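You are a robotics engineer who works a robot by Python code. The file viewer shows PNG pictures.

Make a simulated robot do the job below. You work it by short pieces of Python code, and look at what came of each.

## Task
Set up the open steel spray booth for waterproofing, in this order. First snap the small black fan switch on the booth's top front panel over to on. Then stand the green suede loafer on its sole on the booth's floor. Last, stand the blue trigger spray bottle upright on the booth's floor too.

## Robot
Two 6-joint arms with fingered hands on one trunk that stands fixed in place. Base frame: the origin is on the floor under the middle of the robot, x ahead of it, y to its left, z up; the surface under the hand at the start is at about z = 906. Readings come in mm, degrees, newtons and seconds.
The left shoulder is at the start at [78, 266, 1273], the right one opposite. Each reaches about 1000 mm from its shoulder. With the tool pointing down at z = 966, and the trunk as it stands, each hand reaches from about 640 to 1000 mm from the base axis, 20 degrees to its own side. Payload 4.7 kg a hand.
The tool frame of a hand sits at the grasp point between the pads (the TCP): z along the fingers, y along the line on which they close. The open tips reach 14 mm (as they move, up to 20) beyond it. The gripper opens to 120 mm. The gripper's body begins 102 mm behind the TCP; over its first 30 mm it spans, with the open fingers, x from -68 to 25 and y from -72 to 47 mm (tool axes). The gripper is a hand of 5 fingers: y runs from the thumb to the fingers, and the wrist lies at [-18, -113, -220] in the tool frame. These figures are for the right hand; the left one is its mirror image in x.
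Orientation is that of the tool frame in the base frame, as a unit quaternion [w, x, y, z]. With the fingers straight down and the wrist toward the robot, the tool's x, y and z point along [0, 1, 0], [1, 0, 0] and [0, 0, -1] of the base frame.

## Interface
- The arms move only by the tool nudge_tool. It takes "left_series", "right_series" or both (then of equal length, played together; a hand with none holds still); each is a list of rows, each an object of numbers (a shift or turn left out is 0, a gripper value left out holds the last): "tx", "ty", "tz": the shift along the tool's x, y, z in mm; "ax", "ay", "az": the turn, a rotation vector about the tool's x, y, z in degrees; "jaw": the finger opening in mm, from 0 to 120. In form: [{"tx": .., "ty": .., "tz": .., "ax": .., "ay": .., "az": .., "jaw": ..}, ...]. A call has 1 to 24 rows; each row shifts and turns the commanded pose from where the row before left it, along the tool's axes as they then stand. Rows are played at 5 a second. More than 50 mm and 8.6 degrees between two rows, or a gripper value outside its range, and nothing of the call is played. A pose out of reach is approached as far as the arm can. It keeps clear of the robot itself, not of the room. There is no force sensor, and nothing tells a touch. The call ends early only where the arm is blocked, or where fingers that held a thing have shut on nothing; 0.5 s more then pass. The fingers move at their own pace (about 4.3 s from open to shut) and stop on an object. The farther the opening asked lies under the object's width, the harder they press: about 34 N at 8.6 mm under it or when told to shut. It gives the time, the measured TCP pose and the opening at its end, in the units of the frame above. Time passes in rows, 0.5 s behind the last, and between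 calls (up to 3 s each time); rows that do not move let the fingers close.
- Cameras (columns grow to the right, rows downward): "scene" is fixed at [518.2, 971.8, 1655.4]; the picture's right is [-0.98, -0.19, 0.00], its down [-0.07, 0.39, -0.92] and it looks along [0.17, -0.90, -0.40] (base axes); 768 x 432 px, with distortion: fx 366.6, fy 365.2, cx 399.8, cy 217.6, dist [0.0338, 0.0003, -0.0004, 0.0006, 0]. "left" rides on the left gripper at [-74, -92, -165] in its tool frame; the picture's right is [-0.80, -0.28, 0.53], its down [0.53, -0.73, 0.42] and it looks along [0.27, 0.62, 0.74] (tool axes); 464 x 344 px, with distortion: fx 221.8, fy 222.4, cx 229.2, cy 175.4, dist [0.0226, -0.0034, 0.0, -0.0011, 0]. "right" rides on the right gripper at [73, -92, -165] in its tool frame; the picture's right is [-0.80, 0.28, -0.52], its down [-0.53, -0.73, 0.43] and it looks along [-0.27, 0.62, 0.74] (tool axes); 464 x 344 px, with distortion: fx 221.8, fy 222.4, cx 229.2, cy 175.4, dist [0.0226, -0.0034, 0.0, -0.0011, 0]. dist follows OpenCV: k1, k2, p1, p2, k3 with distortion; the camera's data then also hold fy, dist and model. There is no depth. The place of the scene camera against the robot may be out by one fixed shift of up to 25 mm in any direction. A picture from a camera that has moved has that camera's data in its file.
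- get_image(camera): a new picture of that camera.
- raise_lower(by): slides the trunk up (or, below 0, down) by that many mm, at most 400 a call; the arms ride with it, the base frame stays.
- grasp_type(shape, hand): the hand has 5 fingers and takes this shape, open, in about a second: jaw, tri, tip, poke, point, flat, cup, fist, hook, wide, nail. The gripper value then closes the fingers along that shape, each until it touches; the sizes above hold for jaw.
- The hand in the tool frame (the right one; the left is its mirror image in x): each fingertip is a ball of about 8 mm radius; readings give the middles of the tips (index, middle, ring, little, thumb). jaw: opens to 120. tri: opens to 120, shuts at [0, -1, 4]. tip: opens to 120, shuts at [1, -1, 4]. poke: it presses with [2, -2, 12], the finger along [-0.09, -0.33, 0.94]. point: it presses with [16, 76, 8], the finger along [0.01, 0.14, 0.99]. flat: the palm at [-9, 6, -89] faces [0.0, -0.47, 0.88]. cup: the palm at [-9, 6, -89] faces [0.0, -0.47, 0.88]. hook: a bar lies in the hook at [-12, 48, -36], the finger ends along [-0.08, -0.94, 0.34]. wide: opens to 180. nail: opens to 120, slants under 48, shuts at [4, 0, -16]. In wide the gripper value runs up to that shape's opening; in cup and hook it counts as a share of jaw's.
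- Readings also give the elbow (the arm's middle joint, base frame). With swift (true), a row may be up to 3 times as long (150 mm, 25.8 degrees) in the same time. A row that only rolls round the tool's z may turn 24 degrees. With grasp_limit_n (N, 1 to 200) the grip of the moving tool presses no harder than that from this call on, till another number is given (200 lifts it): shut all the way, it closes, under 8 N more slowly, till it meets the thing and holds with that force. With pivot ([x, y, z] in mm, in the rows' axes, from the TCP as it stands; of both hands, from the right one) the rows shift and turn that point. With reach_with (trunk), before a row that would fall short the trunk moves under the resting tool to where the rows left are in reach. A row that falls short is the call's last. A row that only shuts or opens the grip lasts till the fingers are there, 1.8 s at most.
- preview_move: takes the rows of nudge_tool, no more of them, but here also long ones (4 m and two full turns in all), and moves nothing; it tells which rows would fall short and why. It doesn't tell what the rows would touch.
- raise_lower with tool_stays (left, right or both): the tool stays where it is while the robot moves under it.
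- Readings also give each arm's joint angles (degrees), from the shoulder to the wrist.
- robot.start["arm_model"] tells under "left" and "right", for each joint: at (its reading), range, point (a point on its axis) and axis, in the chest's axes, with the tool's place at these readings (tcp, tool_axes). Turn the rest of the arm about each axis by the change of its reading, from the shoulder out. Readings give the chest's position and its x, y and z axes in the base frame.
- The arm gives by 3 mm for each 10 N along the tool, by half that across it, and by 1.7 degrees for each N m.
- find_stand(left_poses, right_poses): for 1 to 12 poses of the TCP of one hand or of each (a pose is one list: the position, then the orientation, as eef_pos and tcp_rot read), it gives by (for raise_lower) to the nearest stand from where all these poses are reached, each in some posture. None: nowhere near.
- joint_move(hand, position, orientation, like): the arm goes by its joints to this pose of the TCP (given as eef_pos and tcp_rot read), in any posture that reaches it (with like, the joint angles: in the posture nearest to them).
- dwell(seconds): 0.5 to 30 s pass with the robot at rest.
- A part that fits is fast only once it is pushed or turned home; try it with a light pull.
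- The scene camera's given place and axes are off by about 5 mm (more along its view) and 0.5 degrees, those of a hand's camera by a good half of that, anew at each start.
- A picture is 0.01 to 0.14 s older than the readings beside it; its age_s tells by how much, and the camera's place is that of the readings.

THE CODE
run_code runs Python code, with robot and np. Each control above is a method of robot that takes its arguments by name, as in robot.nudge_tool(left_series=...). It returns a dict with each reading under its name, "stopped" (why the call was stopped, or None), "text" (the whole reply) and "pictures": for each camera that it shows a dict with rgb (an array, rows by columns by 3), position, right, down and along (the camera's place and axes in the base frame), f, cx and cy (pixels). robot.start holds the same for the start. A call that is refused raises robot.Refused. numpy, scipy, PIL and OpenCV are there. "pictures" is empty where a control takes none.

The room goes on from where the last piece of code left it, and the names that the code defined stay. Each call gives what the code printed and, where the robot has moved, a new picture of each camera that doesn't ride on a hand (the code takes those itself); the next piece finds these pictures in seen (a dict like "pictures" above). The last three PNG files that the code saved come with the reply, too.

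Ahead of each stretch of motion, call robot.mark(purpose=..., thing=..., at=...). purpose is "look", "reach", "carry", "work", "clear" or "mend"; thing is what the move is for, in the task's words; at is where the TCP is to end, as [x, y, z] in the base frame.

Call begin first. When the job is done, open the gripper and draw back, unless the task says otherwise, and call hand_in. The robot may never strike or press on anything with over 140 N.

Request:
begin()

```text
The code runs in /workdir/runs/start0.
time_s: 0.0
left_eef_pos: [450.1, 408.9, 1348.3]
left_tcp_rot: [0.0, 0.708, 0.706, -0.001]
left_finger_gap: 119.8
left_shape: jaw
left_fingertips: [[-7.4, 67.9, 4.2], [12.7, 67.7, 5.5], [33.4, 69.1, -0.3], [51.2, 67.4, -21.8], [-0.2, -68.6, 3.0]]
left_joint angles: [21.2, 135.9, 0.0, 123.8, 118.6, -53.0, 37.0]
left_elbow: [33.3, 562.0, 1578.1]
right_eef_pos: [692.0, -160.9, 1656.4]
right_tcp_rot: [0.0, 0.707, 0.707, -0.001]
right_finger_gap: 119.8
right_shape: jaw
right_fingertips: [[7.3, 67.2, 4.2], [-13.0, 67.5, 4.8], [-33.0, 69.4, 0.3], [-51.4, 67.4, -21.9], [0.0, -69.0, 3.0]]
right_joint angles: [130.7, 24.8, 0.0, 20.0, 14.4, -113.5, 8.6]
right_elbow: [384.4, -218.4, 1610.7]
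trunk travel left (down, up): [-748.0, 192.0]
chest position: [4.5, 2.2, 1271.4]
chest axes: [[1.0, 0.0, -0.0033], [0.0, 1.0, -0.0015], [0.0033, 0.0015, 1.0]]
at 0 s; pictures: scene
```

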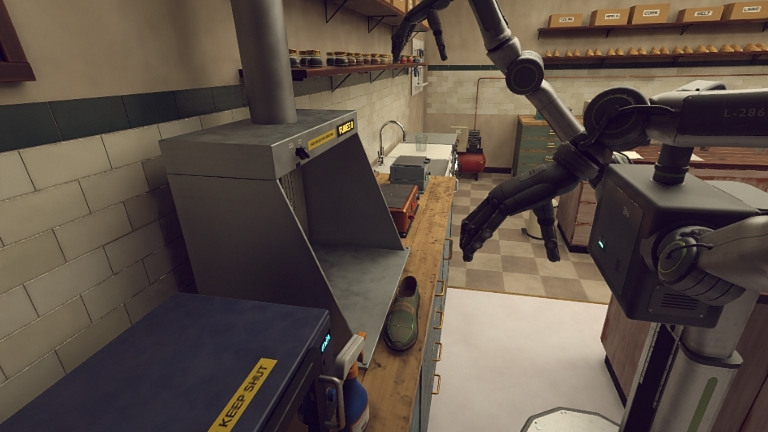

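```python
from PIL import Image
import cv2, json
print(robot.start.keys())
print(robot.start['arm_model'])
def save(p,name,scale=2,crop=None):
    im=Image.fromarray(p['rgb'])
    if crop: im=im.crop(crop)
    im=im.resize((int(im.width*scale),int(im.height*scale)),Image.LANCZOS); im.save(name)
P0={}
for c in ['scene','left','right']:
    r=robot.get_image(camera=c)
    p=r['pictures'][c]; P0[c]=p
    print(c,{k:v for k,v in p.items() if k!='rgb'})
    save(p,c+'0.png',2)
```

```text
dict_keys(['stopped', 'text', 'time_s', 'left_eef_pos', 'left_tcp_rot', 'left_finger_gap', 'left_shape', 'left_fingertips', 'left_joint angles', 'left_elbow', 'right_eef_pos', 'right_tcp_rot', 'right_finger_gap', 'right_shape', 'right_fingertips', 'right_joint angles', 'right_elbow', 'trunk travel left (down, up)', 'chest position', 'chest axes', 'pictures', 'arm_model'])
{'left': {'at': [21.18, 135.89, 0.0, 123.79, 118.57, -53.02, 36.97], 'range': [[-66.0, 170.0], [-23.0, 147.0], [0.0, 0.0], [2.0, 144.0], [-164.0, 164.0], [-115.0, 115.0], [-172.0, 172.0]], 'point': [[65.8, 189.4, 0.8], [73.8, 264.5, 2.4], [51.3, 354.7, 90.5], [28.9, 561.8, 307.2], [131.9, 528.7, 322.3], [325.2, 422.0, 301.7], [358.5, 422.1, 257.9]], 'axis': [[0.001, -0.9549, -0.2969], [0.9313, -0.1073, 0.3482], [0.0, 0.0, 0.0], [0.3191, 0.7015, -0.6373], [-0.8718, 0.481, 0.093], [-0.4791, -0.7973, -0.3671], [-0.6062, -0.0019, 0.7953]], 'slides': [False, False, False, False, False, False, False], 'tcp': [439.8, 404.8, 81.9], 'tool_axes': [[0.001, 1.0, 0.0032], [1.0, -0.001, 0.0055], [0.0055, 0.0031, -1.0]]}, 'right': {'at': [130.74, 24.81, 0.0, 20.01, 14.43, -113.51, 8.62], 'range': [[-66.0, 170.0], [-23.0, 147.0], [0.0, 0.0], [2.0, 144.0], [-164.0, 164.0], [-115.0, 115.0], [-172.0, 172.0]], 'point': [[65.8, -193.2, 0.3], [82.6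, -257.9, 35.5], [178.5, -249.7, 120.0], [381.1, -223.5, 340.6], [459.3, -215.4, 416.4], [565.6, -185.3, 608.6], [599.0, -185.2, 564.8]], 'axis': [[-0.001, -0.9558, 0.2941], [0.655, -0.2228, -0.722], [0.0, 0.0, 0.0], [-0.1012, -0.9728, 0.2084], [0.4795, 0.1359, 0.867], [0.1192, -0.9889, 0.0891], [0.6059, 0.0014, -0.7955]], 'slides': [False, False, False, False, False, False, False], 'tcp': [680.2, -167.1, 388.9], 'tool_axes': [[0.0001, 1.0, 0.0018], [1.0, -0.0001, 0.0052], [0.0052, 0.0018, -1.0]]}}
scene {'position': array([ 518.2,  971.8, 1655.4]), 'right': array([-0.982 , -0.1887,  0.    ]), 'down': array([-0.075 ,  0.3904, -0.9176]), 'along': array([ 0.1732, -0.9011, -0.3975]), 'f': 366.6, 'cx': 399.8, 'cy': 217.6, 'fy': 365.2, 'dist': array([ 0.0338,  0.0003, -0.0004,  0.0006,  0.    ]), 'model': 'radial', 'age_s': 0.019}
left {'position': array([ 358.1,  334.9, 1514.6]), 'right': array([-0.2805, -0.8032, -0.5255]), 'down': array([-0.7321,  0.5331, -0.424 ]), 'along': array([ 0.6207,  0.2658, -0.7376]), 'f': 221.8, 'cx': 229.2, 'cy': 175.4, 'fy': 222.4, 'dist': array([ 0.0226, -0.0034,  0.    , -0.0011,  0.    ]), 'model': 'radial', 'age_s': 0.018}
right {'position': array([ 601.2,  -88.9, 1819.7]), 'right': array([ 0.2808, -0.8028,  0.526 ]), 'down': array([-0.7329, -0.5333, -0.4225]), 'along': array([ 0.6197, -0.2669, -0.7381]), 'f': 221.8, 'cx': 229.2, 'cy': 175.4, 'fy': 222.4, 'dist': array([ 0.0226, -0.0034,  0.    , -0.0011,  0.    ]), 'model': 'radial', 'age_s': 0.039}
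at 0 s; pictures: scene0.png, left0.png, right0.png
```

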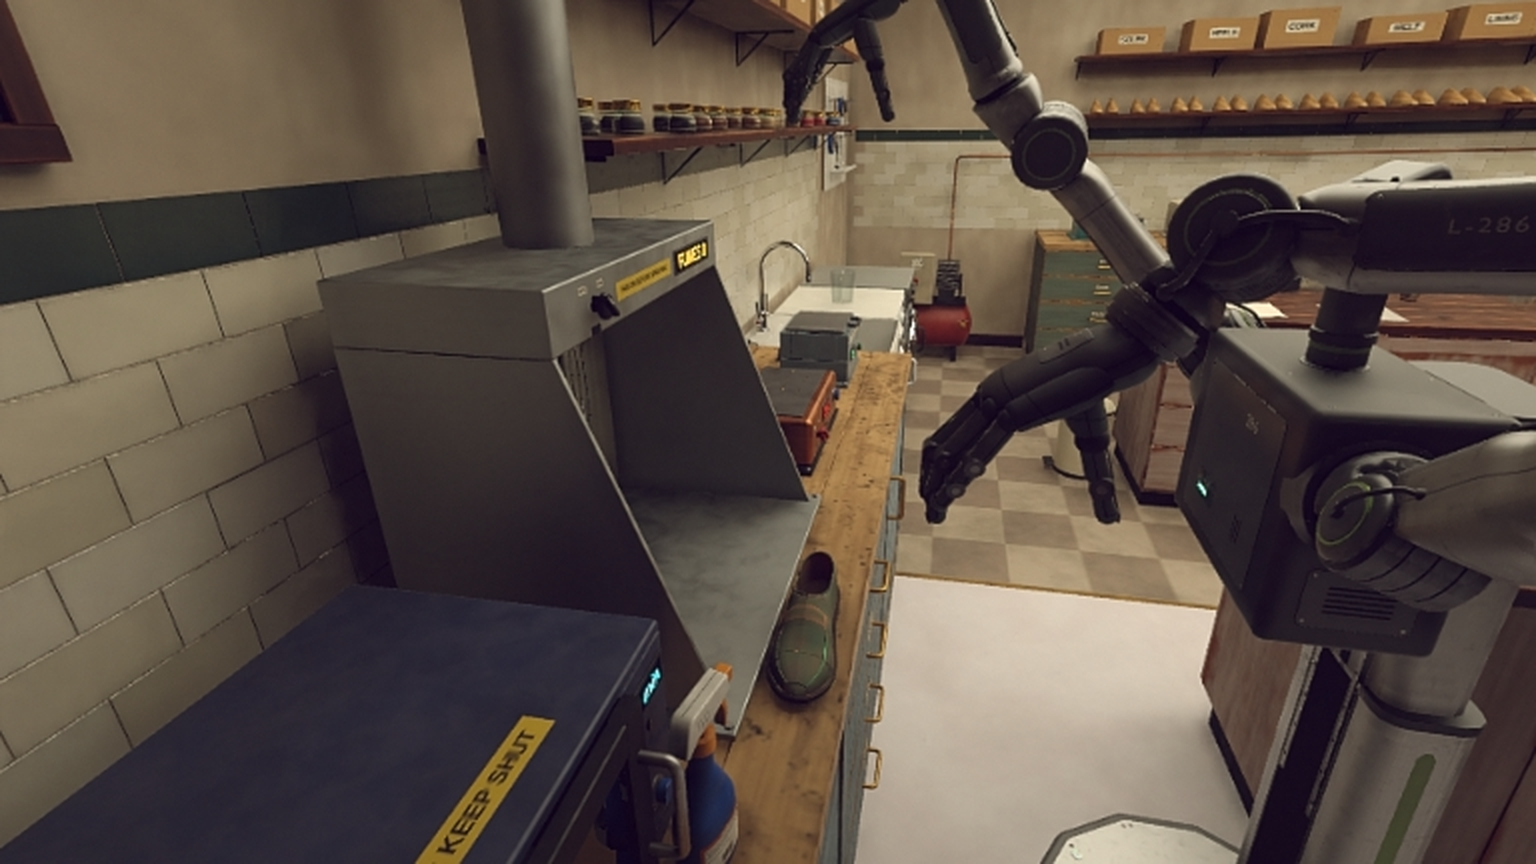

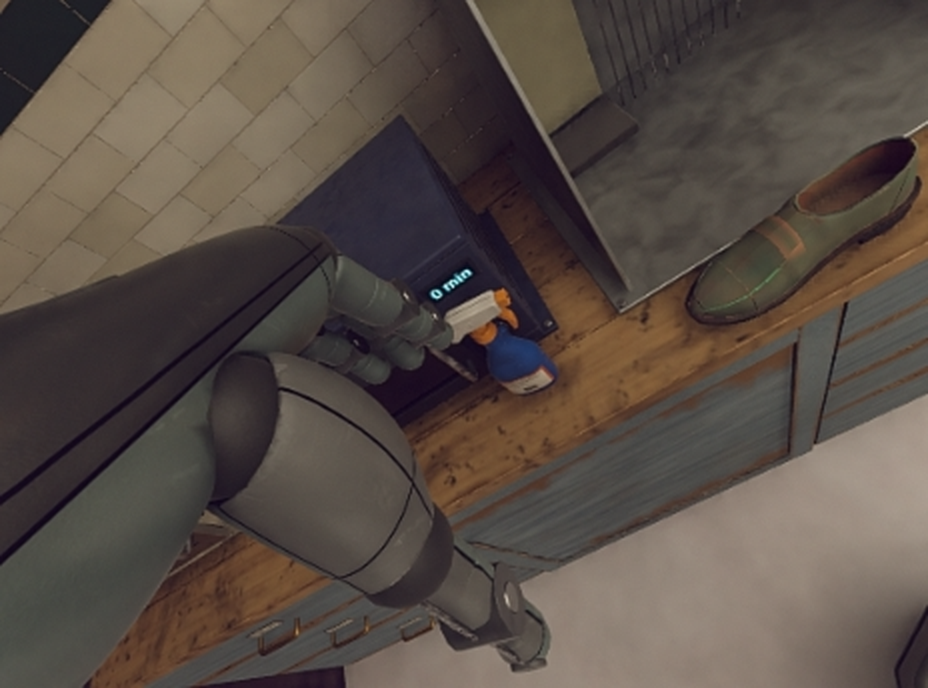

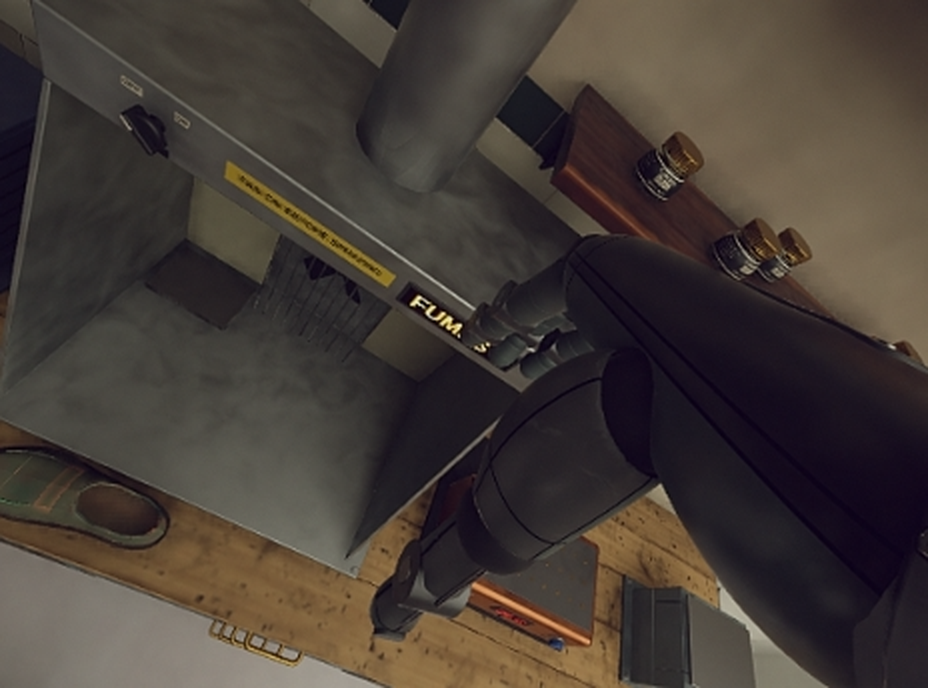

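```python
save(P0['scene'],'a.png',12,(265,120,345,180))
save(P0['right'],'b.png',12,(40,25,120,90))
save(P0['left'],'c.png',8,(190,115,320,215))
```

```text
at 0 s; pictures: a.png, b.png, c.png
```

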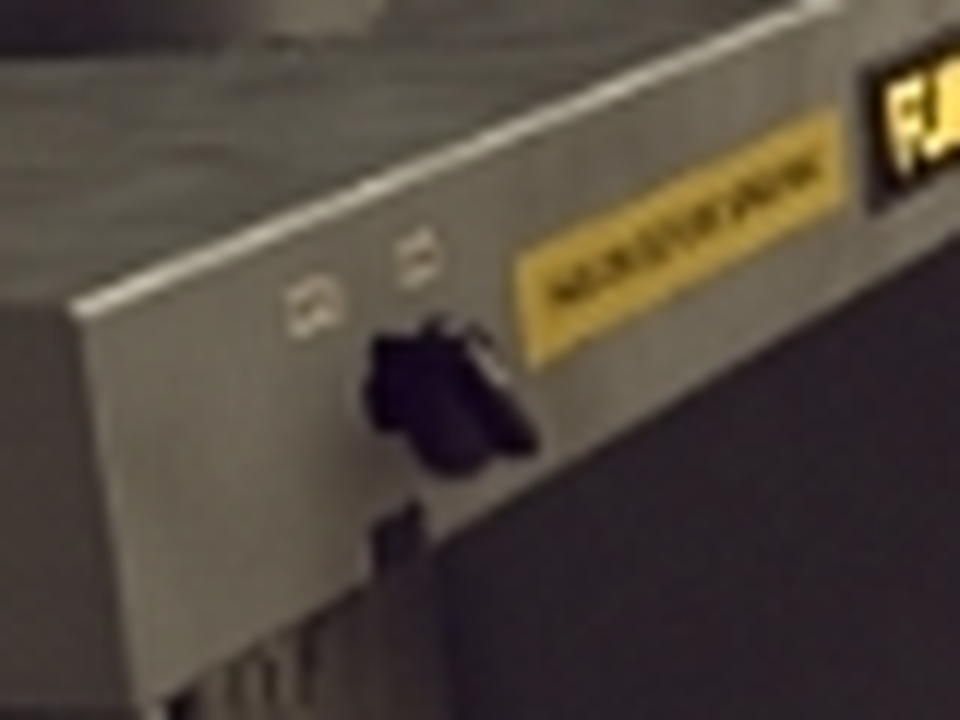

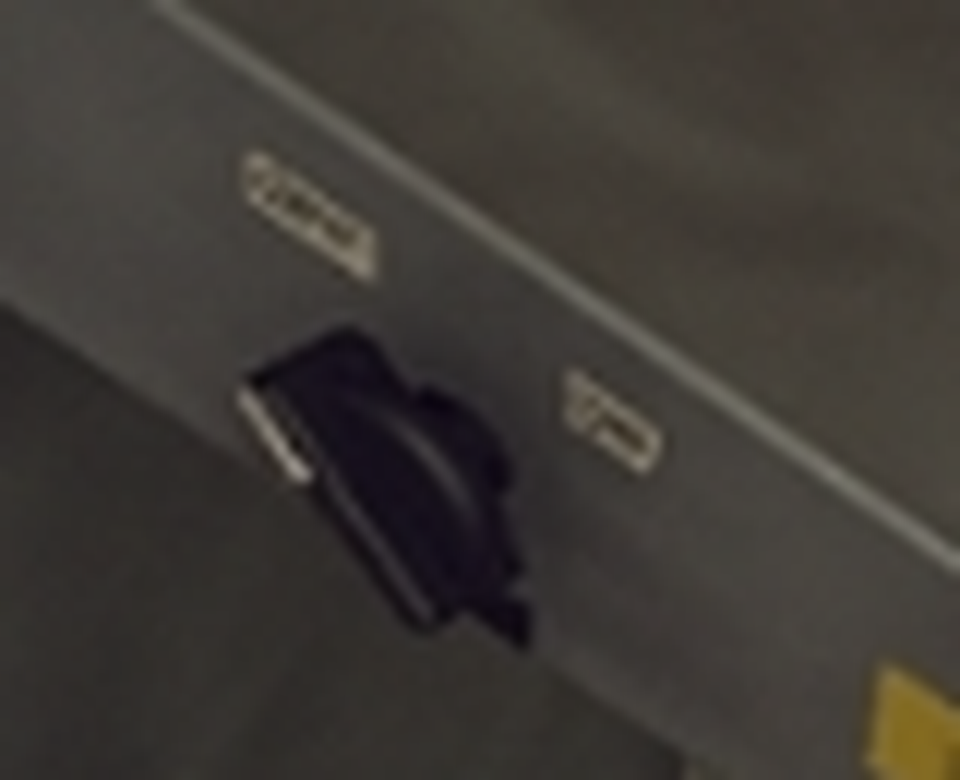

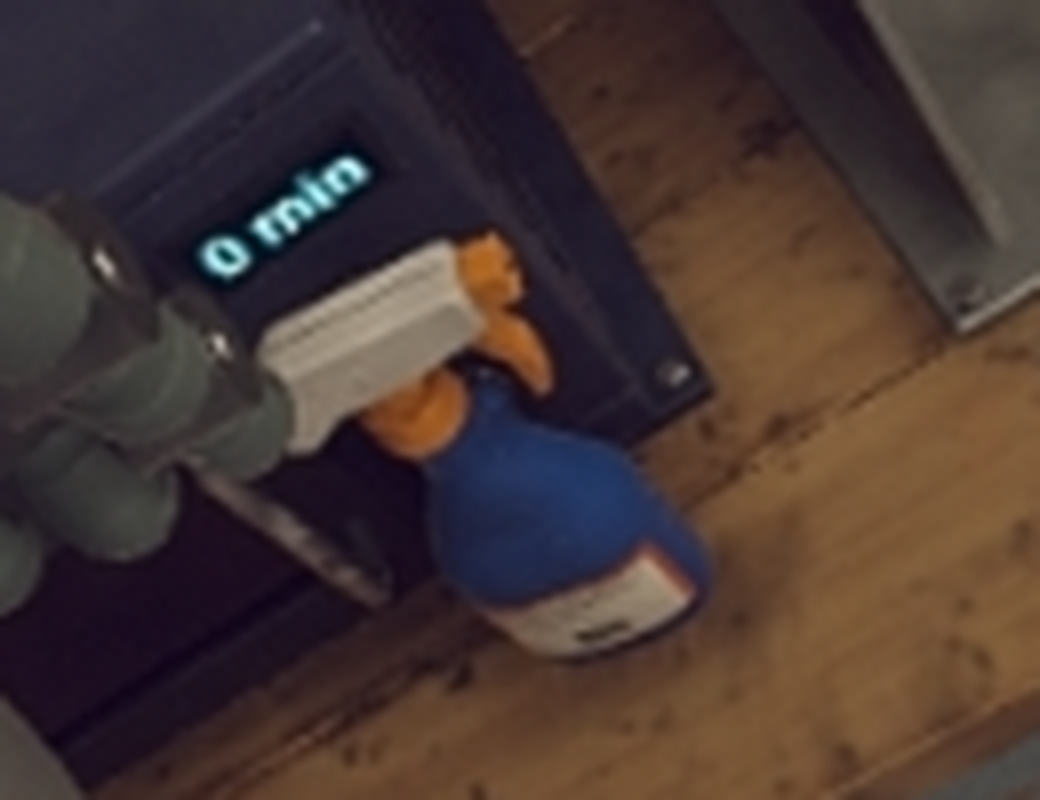

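```python
from scipy.spatial.transform import Rotation as Rot
np.set_printoptions(precision=1,suppress=True,linewidth=160)
def K(p): return np.array([[p['f'],0,p['cx']],[0,p.get('fy',p['f']),p['cy']],[0,0,1]])
def ray(p,uv):
    n=cv2.undistortPoints(np.array([[uv]],float),K(p),np.array(p['dist'],float))[0,0]
    d=n[0]*p['right']+n[1]*p['down']+p['along']
    return np.array(p['position'],float),d/np.linalg.norm(d)
def proj(p,X):
    X=np.atleast_2d(np.array(X,float))-p['position']
    M=np.array([p['right'],p['down'],p['along']])
    c=X@M.T
    uv,_=cv2.projectPoints(c,np.zeros(3),np.zeros(3),K(p),np.array(p['dist'],float))
    return uv[:,0]
def tri(*obs):
    A=np.zeros((3,3));b=np.zeros(3);rs=[]
    for p,uv in obs:
        o,d=ray(p,uv);M=np.eye(3)-np.outer(d,d);A+=M;b+=M@o;rs.append((o,M))
    X=np.linalg.solve(A,b)
    return X,[round(float(np.linalg.norm(M@(X-o))),1) for o,M in rs]
def plane(p,uv,val,ax=2):
    o,d=ray(p,uv);return o+d*(val-o[ax])/d[ax]
S,L,R=P0['scene'],P0['left'],P0['right']
def z(crop,s,x,y): return (crop[0]+x/s-.5,crop[1]+y/s-.5)
a=lambda x,y:z((265,120),12,x,y); b=lambda x,y:z((40,25),12,x,y); h=lambda x,y:z((0,0),2,x,y)
print('OFF',tri((S,a(313,305)),(R,b(310,215))))
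print('ON',tri((S,a(418,257)),(R,b(612,420))))
print('ptr top',tri((S,a(475,340)),(R,b(243,390))))
print('ptr end',tri((S,a(510,382)),(R,b(307,478))))
print('label tl',tri((S,a(515,255)),(R,b(886,662))))
print('booth top front left',tri((S,a(78,312)),(R,h(33,-5))))
print('booth panel bottom left',tri((S,h(553,360)),(R,h(46,78))))
print('booth floor front left',tri((S,h(733,737)),(L,h(620,312))))
print('booth floor front right',tri((S,h(821,494)),(R,h(357,577))))
print('shoe toe',tri((S,h(800,702)),(L,h(689,312))))
print('shoe heel top',tri((S,h(818,552)),(L,h(916,146)),(R,h(166,524))))
print('nozzle',tri((S,h(724,668)),(L,h(503,297))))
for nm,p,uv in [('floor FL L',L,h(620,312)),('floor FL S',S,h(733,737)),('floor FR R',R,h(357,577)),('floor FR S',S,h(821,494)),('edge L',L,h(800,325)),('edge L',L,h(460,515)),('edge R',R,h(200,610))]:
    print(nm,plane(p,uv,906))
save(S,'a.png',5,(280,230,460,432))
save(L,'b.png',6,(320,50,464,180))
save(R,'c.png',4,(0,60,260,320))
```

```text
OFF (array([ 940.1,  163.1, 1467.9]), [2.2, 2.2])
ON (array([ 939.4,  117.7, 1468.7]), [2.7, 2.7])
ptr top (array([ 911.7,  152.3, 1459.6]), [2.0, 2.0])
ptr end (array([ 910.7,  143.2, 1450.1]), [3.5, 3.5])
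label tl (array([ 938.9,   72.4, 1459.9]), [2.5, 2.5])
booth top front left (array([ 944.2,  243.9, 1484. ]), [2.8, 2.8])
booth panel bottom left (array([ 943.3,  245.2, 1407. ]), [2.5, 2.5])
booth floor front left (array([739.9, 288.6, 928.2]), [3.2, 3.2])
booth floor front right (array([ 745.4, -381. ,  930.1]), [11.0, 11.0])
shoe toe (array([668.8, 223. , 942.1]), [7.9, 7.9])
shoe heel top (array([693.4, -54.9, 989.4]), [8.1, 7.7, 12.4])
nozzle (array([ 709.4,  397.5, 1134.8]), [0.6, 0.6])
floor FL L [758.1 285.6 906. ]
floor FL S [743.6 270.4 906. ]
floor FR R [ 760.7 -388.6  906. ]
floor FR S [ 741.3 -423.8  906. ]
edge L [604.9 128.6 906. ]
edge L [598.2 648.  906. ]
edge R [ 628.8 -167.2  906. ]
at 0 s; pictures: a.png, b.png, c.png
```

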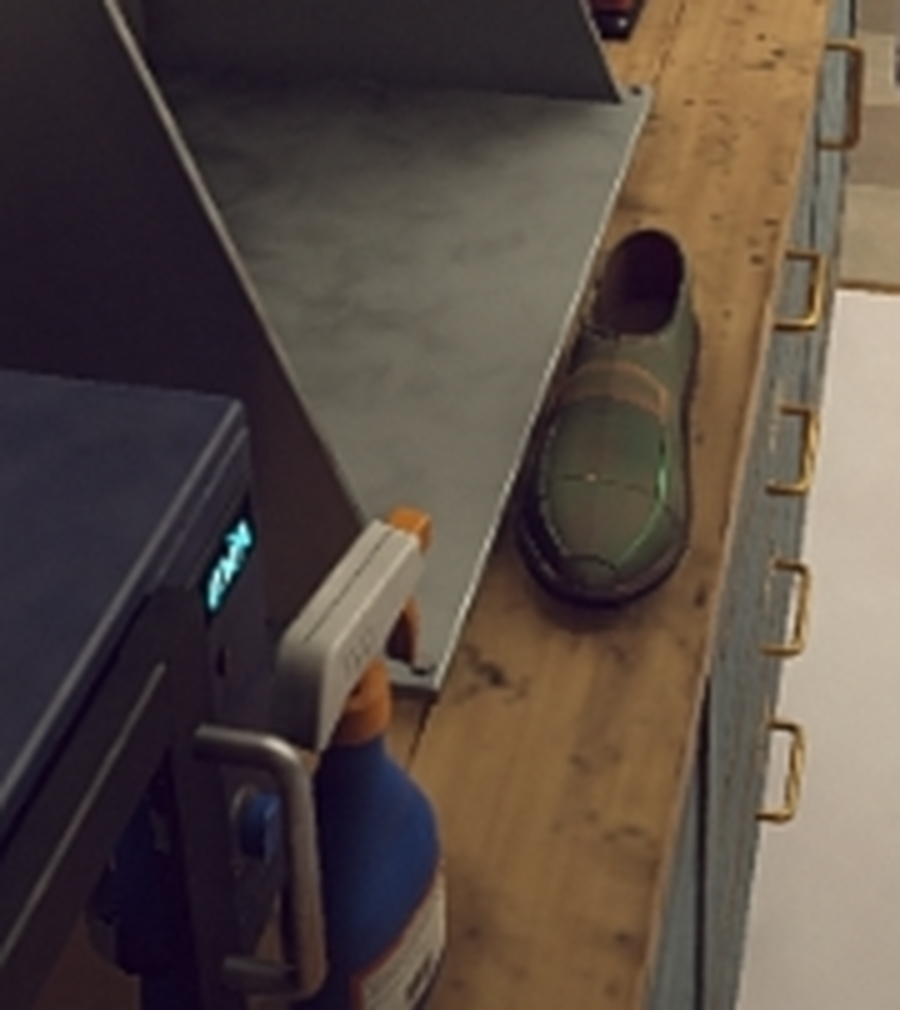

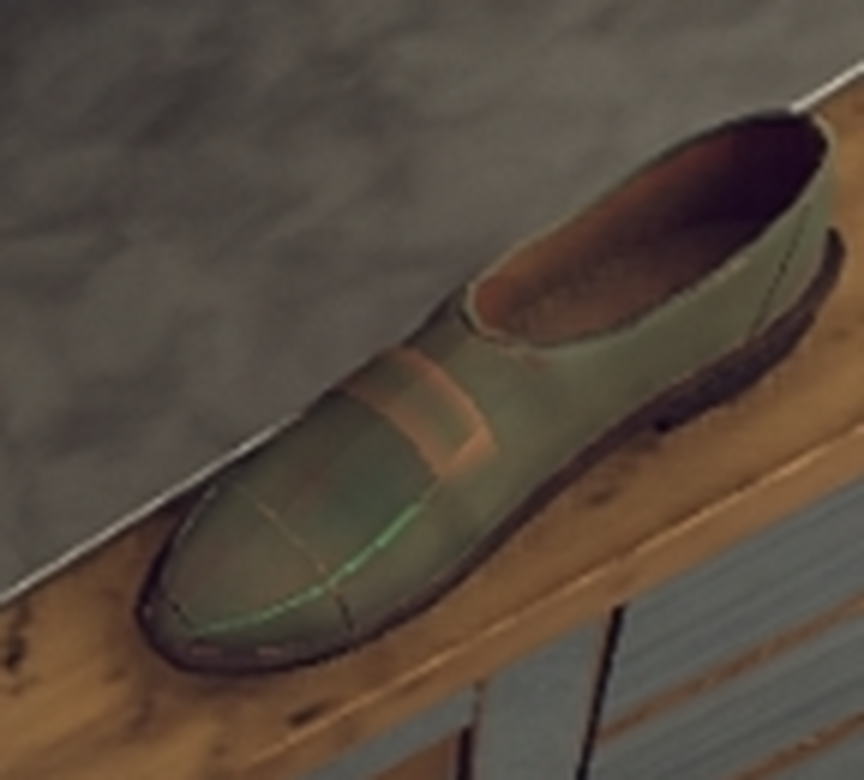

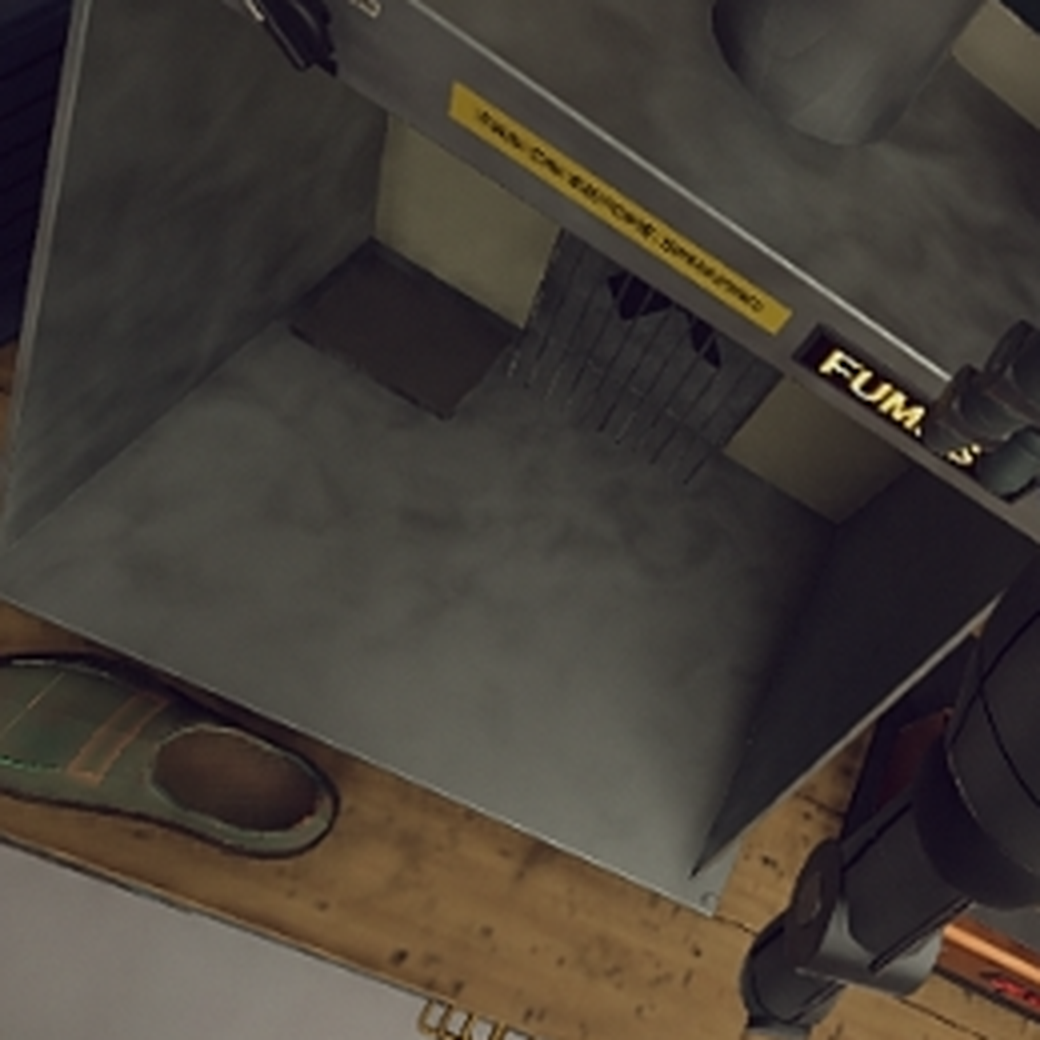

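```python
from PIL import ImageDraw
st=robot.start
def RM(q): return Rot.from_quat([q[1],q[2],q[3],q[0]]).as_matrix()
def Q(M):
    q=Rot.from_matrix(M).as_quat(); return [float(q[3]),float(q[0]),float(q[1]),float(q[2])]
def tips(r,hd): return np.array(r[hd+'_fingertips'])@RM(r[hd+'_tcp_rot']).T+np.array(r[hd+'_eef_pos'])
def over(p,name,s,crop,pts,rad=3,col='red',gain=1.0,lines=()):
    arr=np.clip((p['rgb']/255.)**(1/gain)*255,0,255).astype(np.uint8)
    im=Image.fromarray(arr).crop(crop); im=im.resize((int(im.width*s),int(im.height*s)),Image.LANCZOS)
    d=ImageDraw.Draw(im)
    if len(pts):
      for u,v in proj(p,pts):
        x,y=(u+.5-crop[0])*s,(v+.5-crop[1])*s; d.ellipse([x-rad,y-rad,x+rad,y+rad],outline=col)
    for ln in lines:
        uv=(proj(p,ln)+.5-np.array(crop[:2]))*s
        d.line([tuple(x) for x in uv],fill='cyan')
    im.save(name)
over(S,'a.png',8,(445,195,575,275),tips(st,'left'),gain=1.8)
over(S,'b.png',10,(380,0,460,70),tips(st,'right'),gain=1.8)
over(L,'c.png',3,(100,100,320,344),tips(st,'left'),gain=1.5)
print(tips(st,'left'),tips(st,'right'))
```

```text
[[ 518.   401.3 1344. ]
 [ 517.8  421.4 1342.7]
 [ 519.3  442.1 1348.5]
 [ 517.7  459.9 1369.9]
 [ 381.5  408.9 1345.4]] [[ 759.2 -153.6 1652.1]
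 [ 759.5 -173.9 1651.5]
 [ 761.4 -193.9 1656. ]
 [ 759.4 -212.3 1678.3]
 [ 623.  -160.9 1653.5]]
at 0 s; pictures: a.png, b.png, c.png
```

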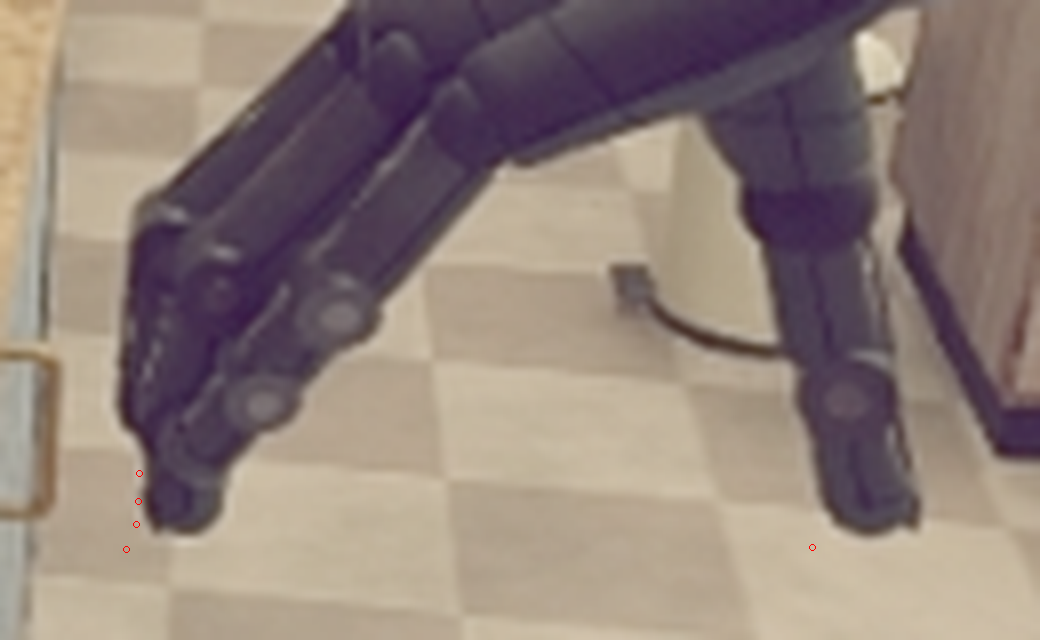

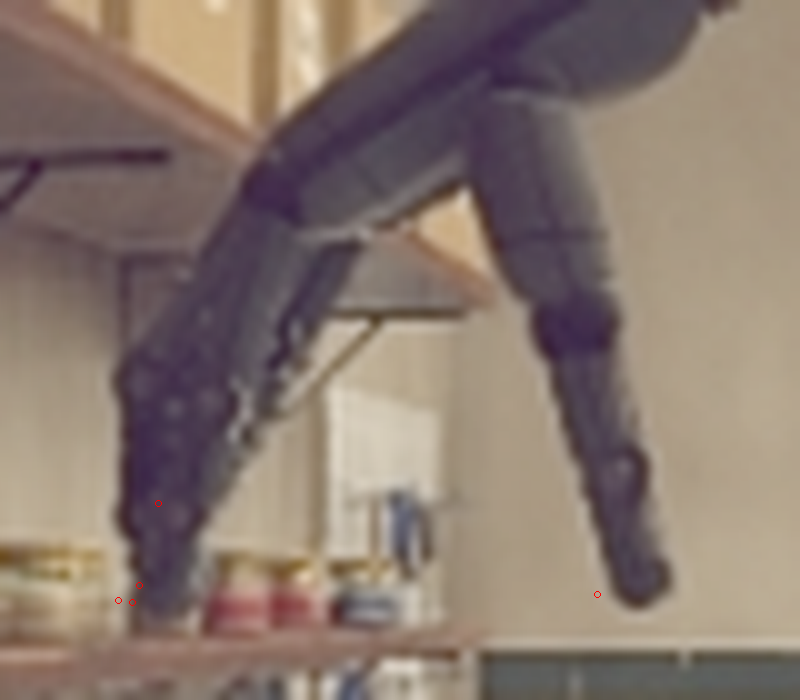

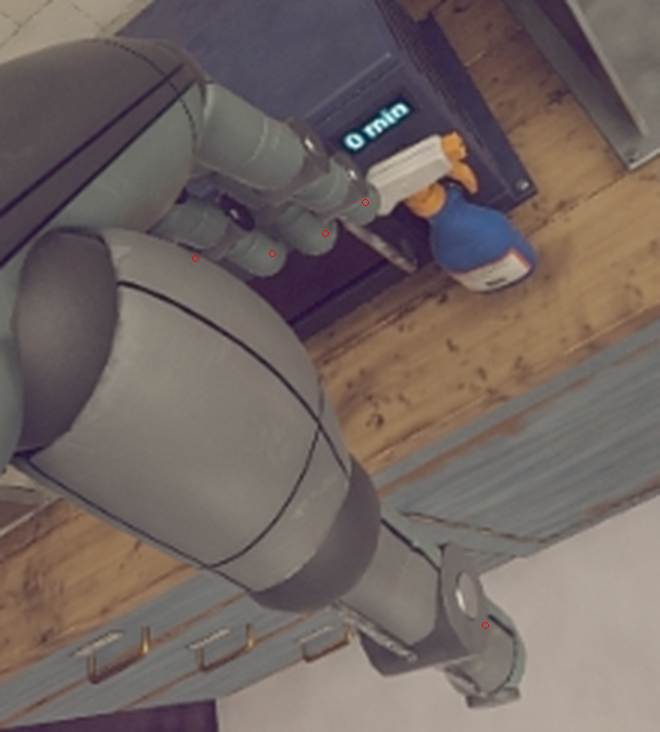

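```python
over(S,'a.png',10,(345,320,425,390),[],gain=1.5)
over(L,'b.png',10,(290,110,400,180),[],gain=1.5)
over(R,'c.png',10,(0,195,100,285),[],gain=1.8)
```

```text
at 0 s; pictures: a.png, b.png, c.png
```

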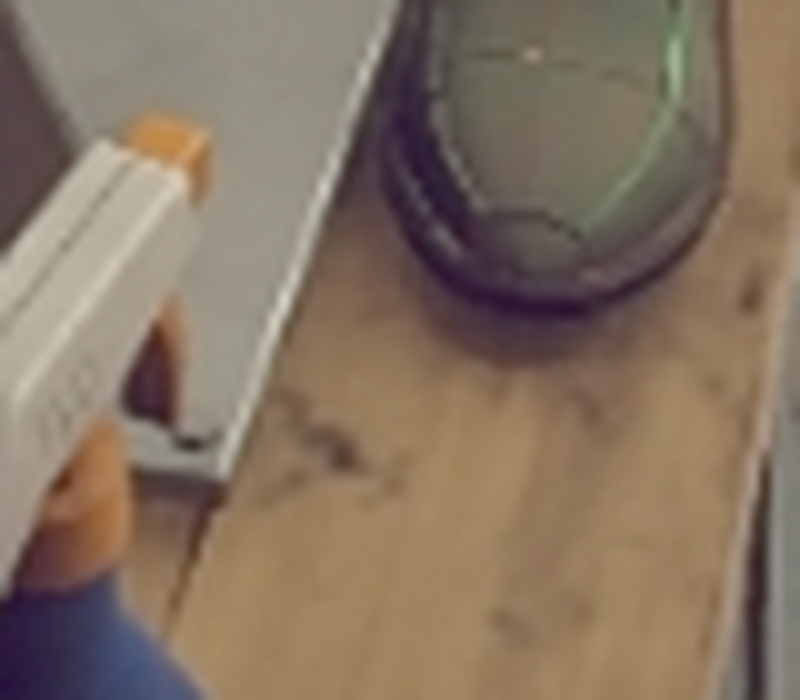

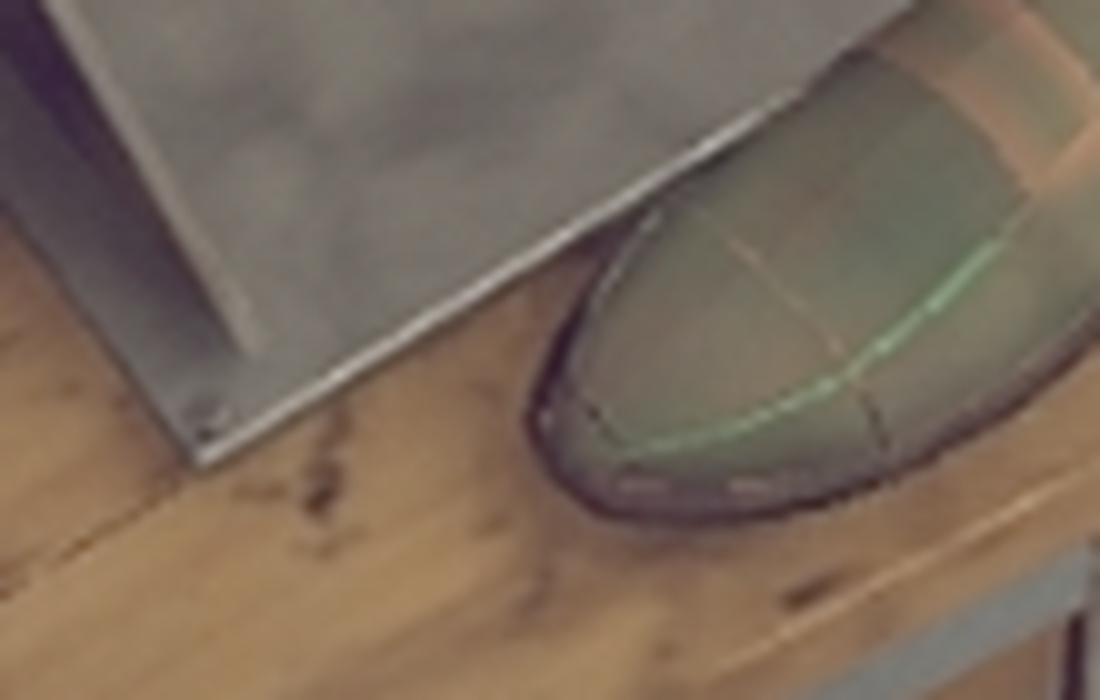

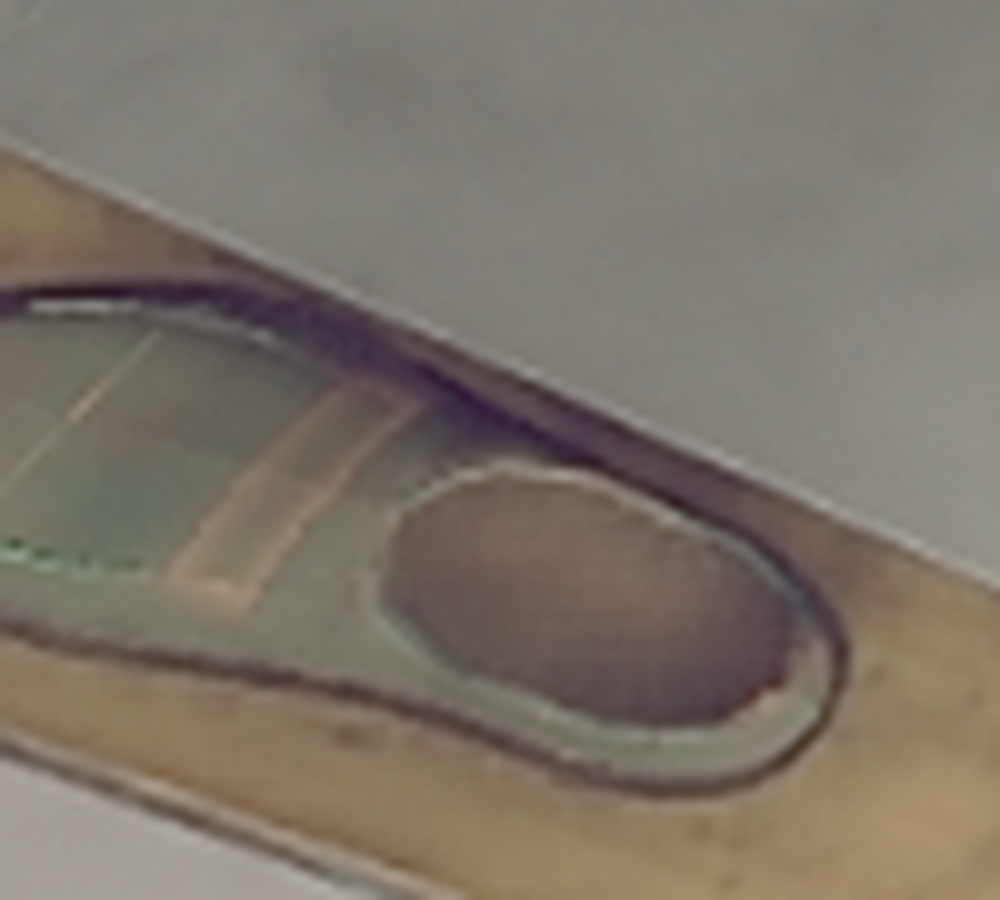

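```python
from scipy.optimize import least_squares
def adj(p,x):  # x: shift in camera axes, rot in camera axes (deg)
    M=np.array([p['right'],p['down'],p['along']]).T
    M2=M@Rot.from_rotvec(np.radians(x[3:6])).as_matrix()
    q=dict(p);q['position']=p['position']+M@x[:3];q['right'],q['down'],q['along']=M2.T;return q
sa=lambda x,y:z((345,320),10,x,y); lb=lambda x,y:z((290,110),10,x,y); rc=lambda x,y:z((0,195),10,x,y)
s5=lambda x,y:z((280,230),5,x,y); l6=lambda x,y:z((320,50),6,x,y); r4=lambda x,y:z((0,60),4,x,y); l8=lambda x,y:z((190,115),8,x,y)
IM={'S':('scene',S),'L':('left',L),'R':('right',R)}
F={
'OFF':[('S',a(313,305)),('R',b(310,215))],
'ON':[('S',a(418,257)),('R',b(612,420))],
'ptr0':[('S',a(475,340)),('R',b(243,390))],
'lab_tl':[('S',a(515,255)),('R',b(886,662))],
'lab_bl':[('S',a(533,372)),('R',r4(448,119))],
'lab_tr':[('S',a(838,108)),('R',r4(793,312))],
'lab_br':[('S',a(848,208)),('R',r4(777,335))],
'pan_bl':[('S',h(553,360)),('R',h(46,78))],
'FL':[('S',sa(224,474)),('L',lb(200,460))],
'FR':[('S',s5(653,88)),('R',r4(714,915))],
'knot1':[('S',sa(340,455)),('L',lb(320,492))],
'knot2':[('S',sa(750,298)),('L',lb(808,594))],
'knot3':[('S',s5(699,437)),('L',l6(600,494)),('R',rc(350,736))],
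'strap1':[('L',l6(444,484)),('R',rc(166,585))],
'strap2':[('L',l6(497,446)),('R',rc(245,612))],
'seam':[('S',sa(672,104)),('L',lb(850,368))],
'headc':[('S',sa(185,182)),('L',l8(452,280))],
}
known=[('S',z((445,195),8,868,497),tips(st,'left')[4]),('S',z((445,195),8,183,497),tips(st,'left')[3]),
('S',z((380,0),10,640,580),tips(st,'right')[4]),('S',z((380,0),10,160,595),tips(st,'right')[0]),
('L',z((100,100),3,360,205),tips(st,'left')[0]),('L',z((100,100),3,316,237),tips(st,'left')[1])]
def BA(F,known,zs={}):
    names=list(F)
    X0=np.array([tri(*[(IM[i][1],uv) for i,uv in F[n]])[0] for n in names])
    ci={'scene':0,'left':1,'right':2}
    def res(x):
        C={i:adj(p,x[6*ci[c]:6*ci[c]+6]) for i,(c,p) in IM.items()}
        X=x[18:].reshape(-1,3);r=[]
        for n,P in zip(names,X):
            for i,uv in F[n]: r+=list((proj(C[i],P)[0]-uv)/0.5)
        for i,uv,P in known: r+=list((proj(C[i],P)[0]-uv)/(1.0 if IM[i][0]=='scene' else 2.5))
        for n,v in zs.items(): r.append((X[names.index(n)][2]-v)/3)
        r+=list(x[:18]/np.array([14,14,14,.4,.4,.4]+[2.5,2.5,3,.25,.25,.25]*2))
        return np.array(r)
    s=least_squares(res,np.r_[np.zeros(18),X0.ravel()],loss='soft_l1')
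    x=s.x; print('cost',s.cost); print(np.round(x[:18].reshape(3,6),2).tolist())
    C={i:adj(p,x[6*ci[c]:6*ci[c]+6]) for i,(c,p) in IM.items()}
    for n,P in zip(names,x[18:].reshape(-1,3)): print(n,P,[np.round(proj(C[i],P)[0]-uv,1).tolist() for i,uv in F[n]])
    for i,uv,P in known: print(i,proj(C[i],P)[0]-uv)
    return {c:x[6*k:6*k+6] for c,k in ci.items()},C,dict(zip(names,x[18:].reshape(-1,3)))
cal,C,PT=BA(F,known)
```

```text
cost 12.821663165147502
[[-3.75, 3.39, 4.94, 0.09, -0.44, 0.11], [1.48, -0.38, 2.38, -0.01, -0.01, -0.32], [1.12, 0.02, -5.53, -0.21, -0.14, 0.09]]
OFF [ 945.3  169.7 1465.3] [[0.0, 0.0], [0.0, -0.0]]
ON [ 945.2  123.6 1465.9] [[-0.1, -0.1], [-0.0, 0.1]]
ptr0 [ 916.7  158.9 1456.7] [[0.3, 0.2], [0.1, -0.2]]
lab_tl [ 945.2   77.4 1456.5] [[0.1, 0.1], [0.1, -0.1]]
lab_bl [ 944.1   77.  1431. ] [[0.1, 0.1], [0.1, -0.1]]
lab_tr [ 945.9 -119.4 1455.6] [[-0.1, -0.1], [-0.0, 0.1]]
lab_br [ 946.5 -120.3 1430.5] [[-0.4, -0.3], [-0.1, 0.3]]
pan_bl [ 947.2  252.3 1405.2] [[0.0, 0.0], [0.0, -0.0]]
FL [747.6 286.1 924.8] [[0.1, 0.1], [-0.0, -0.1]]
FR [ 750.4 -382.7  922.9] [[0.0, 0.0], [0.0, -0.0]]
knot1 [723.1 264.  914.2] [[0.0, 0.0], [-0.0, -0.0]]
knot2 [625.6 186.7 912.6] [[0.3, 0.2], [-0.1, -0.3]]
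knot3 [647.4  50.8 913.4] [[-0.1, 0.1], [0.1, -0.0], [-0.1, -0.1]]
strap1 [660.9 104.2 960.8] [[-0.1, -0.1], [0.0, 0.2]]
strap2 [661.5  83.7 964.9] [[-0.1, -0.1], [0.0, 0.2]]
seam [654.3 154.3 949. ] [[-0.2, -0.1], [0.0, 0.2]]
headc [ 712.7  409.7 1133.6] [[-0.3, -0.4], [0.1, 1.2]]
S [0.  5.1]
S [ 0.4 -0.8]
S [-0.2 -0.1]
S [-0.3 -0.7]
L [ 0.5 -0.8]
L [ 1.5 -1. ]
at 0 s; pictures: none, as the robot has not moved
```

```python
known[1]=('S',z((445,195),8,183,497),tips(st,'left')[2])
known.append(('S',z((445,195),8,197,442),tips(st,'left')[3]))
cal,C,PT=BA(F,known,{'knot1':906,'knot2':906,'knot3':906})
def ortho(p,name,zv,xr,yr,s=1.5,gain=1.5):
    xs=np.arange(xr[1],xr[0],-1/s);ys=np.arange(yr[1],yr[0],-1/s)
    Y,X=np.meshgrid(ys,xs)
    uv=proj(p,np.c_[X.ravel(),Y.ravel(),np.full(X.size,zv)]).reshape(*X.shape,2).astype(np.float32)
    arr=cv2.remap(p['rgb'],uv[...,0],uv[...,1],cv2.INTER_CUBIC)
    arr=np.clip((arr/255.)**(1/gain)*255,0,255).astype(np.uint8)
    im=Image.fromarray(arr);d=ImageDraw.Draw(im,'RGBA')
    for x in range(int(np.ceil(xr[0]/50)*50),xr[1],50):
        d.line([(0,(xr[1]-x)*s),(im.width,(xr[1]-x)*s)],fill=(0,255,255,70));d.text((2,(xr[1]-x)*s),str(x),fill='yellow')
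    for y in range(int(np.ceil(yr[0]/50)*50),yr[1],50):
        d.line([((yr[1]-y)*s,0),((yr[1]-y)*s,im.height)],fill=(0,255,255,70));d.text(((yr[1]-y)*s+2,2),str(y),fill='yellow')
    im.save(name)
ortho(C['R'],'a.png',914,(550,1300),(-450,350),1.3)
ortho(C['L'],'b.png',914,(550,1300),(-150,650),1.3)
ortho(C['S'],'c.png',914,(550,1300),(-450,650),1.)
```

```text
cost 11.159513334281078
[[-8.55, 15.17, -0.77, 0.49, -0.26, 0.19], [1.5, -0.06, 3.17, -0.11, -0.02, -0.17], [1.48, -0.1, -4.7, -0.24, -0.07, 0.06]]
OFF [ 949.3  170.8 1461.3] [[0.0, 0.0], [0.0, -0.0]]
ON [ 949.   124.3 1462.2] [[-0.1, -0.1], [-0.0, 0.1]]
ptr0 [ 920.4  160.  1452.7] [[0.3, 0.2], [0.1, -0.2]]
lab_tl [ 948.8   77.6 1453.1] [[0.2, 0.1], [0.1, -0.2]]
lab_bl [ 947.7   77.2 1427.3] [[0.1, 0.1], [0.1, -0.1]]
lab_tr [ 948.6 -120.7 1453.4] [[-0.0, -0.0], [-0.0, 0.0]]
lab_br [ 949.2 -121.7 1428.1] [[-0.3, -0.2], [-0.1, 0.3]]
pan_bl [ 951.3  254.2 1400.4] [[-0.0, -0.0], [-0.0, 0.0]]
FL [750.4 287.  917.2] [[0.1, 0.1], [-0.0, -0.1]]
FR [ 751.3 -385.6  919.9] [[-0.1, -0.0], [-0.0, 0.1]]
knot1 [725.7 264.6 906.3] [[-0.0, 0.0], [0.0, -0.0]]
knot2 [627.2 186.9 905.2] [[0.3, 0.1], [-0.1, -0.3]]
knot3 [648.6  49.9 906.4] [[-0.1, 0.1], [0.1, -0.0], [-0.1, -0.1]]
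strap1 [662.2 103.7 954.6] [[-0.1, -0.0], [0.0, 0.2]]
strap2 [662.7  83.1 958.7] [[-0.1, -0.1], [0.0, 0.2]]
seam [656.2 153.8 941.3] [[-0.2, -0.2], [0.1, 0.2]]
headc [ 715.5  412.8 1126.2] [[-0.4, -0.4], [0.1, 2.1]]
S [ 0.3 -0.1]
S [0.1 0.3]
S [-0.3 -0.3]
S [ 0.  -0.8]
L [ 0.5 -1.5]
L [ 1.5 -1.7]
S [-0.   0.7]
at 0 s; pictures: a.png, b.png, c.png
```

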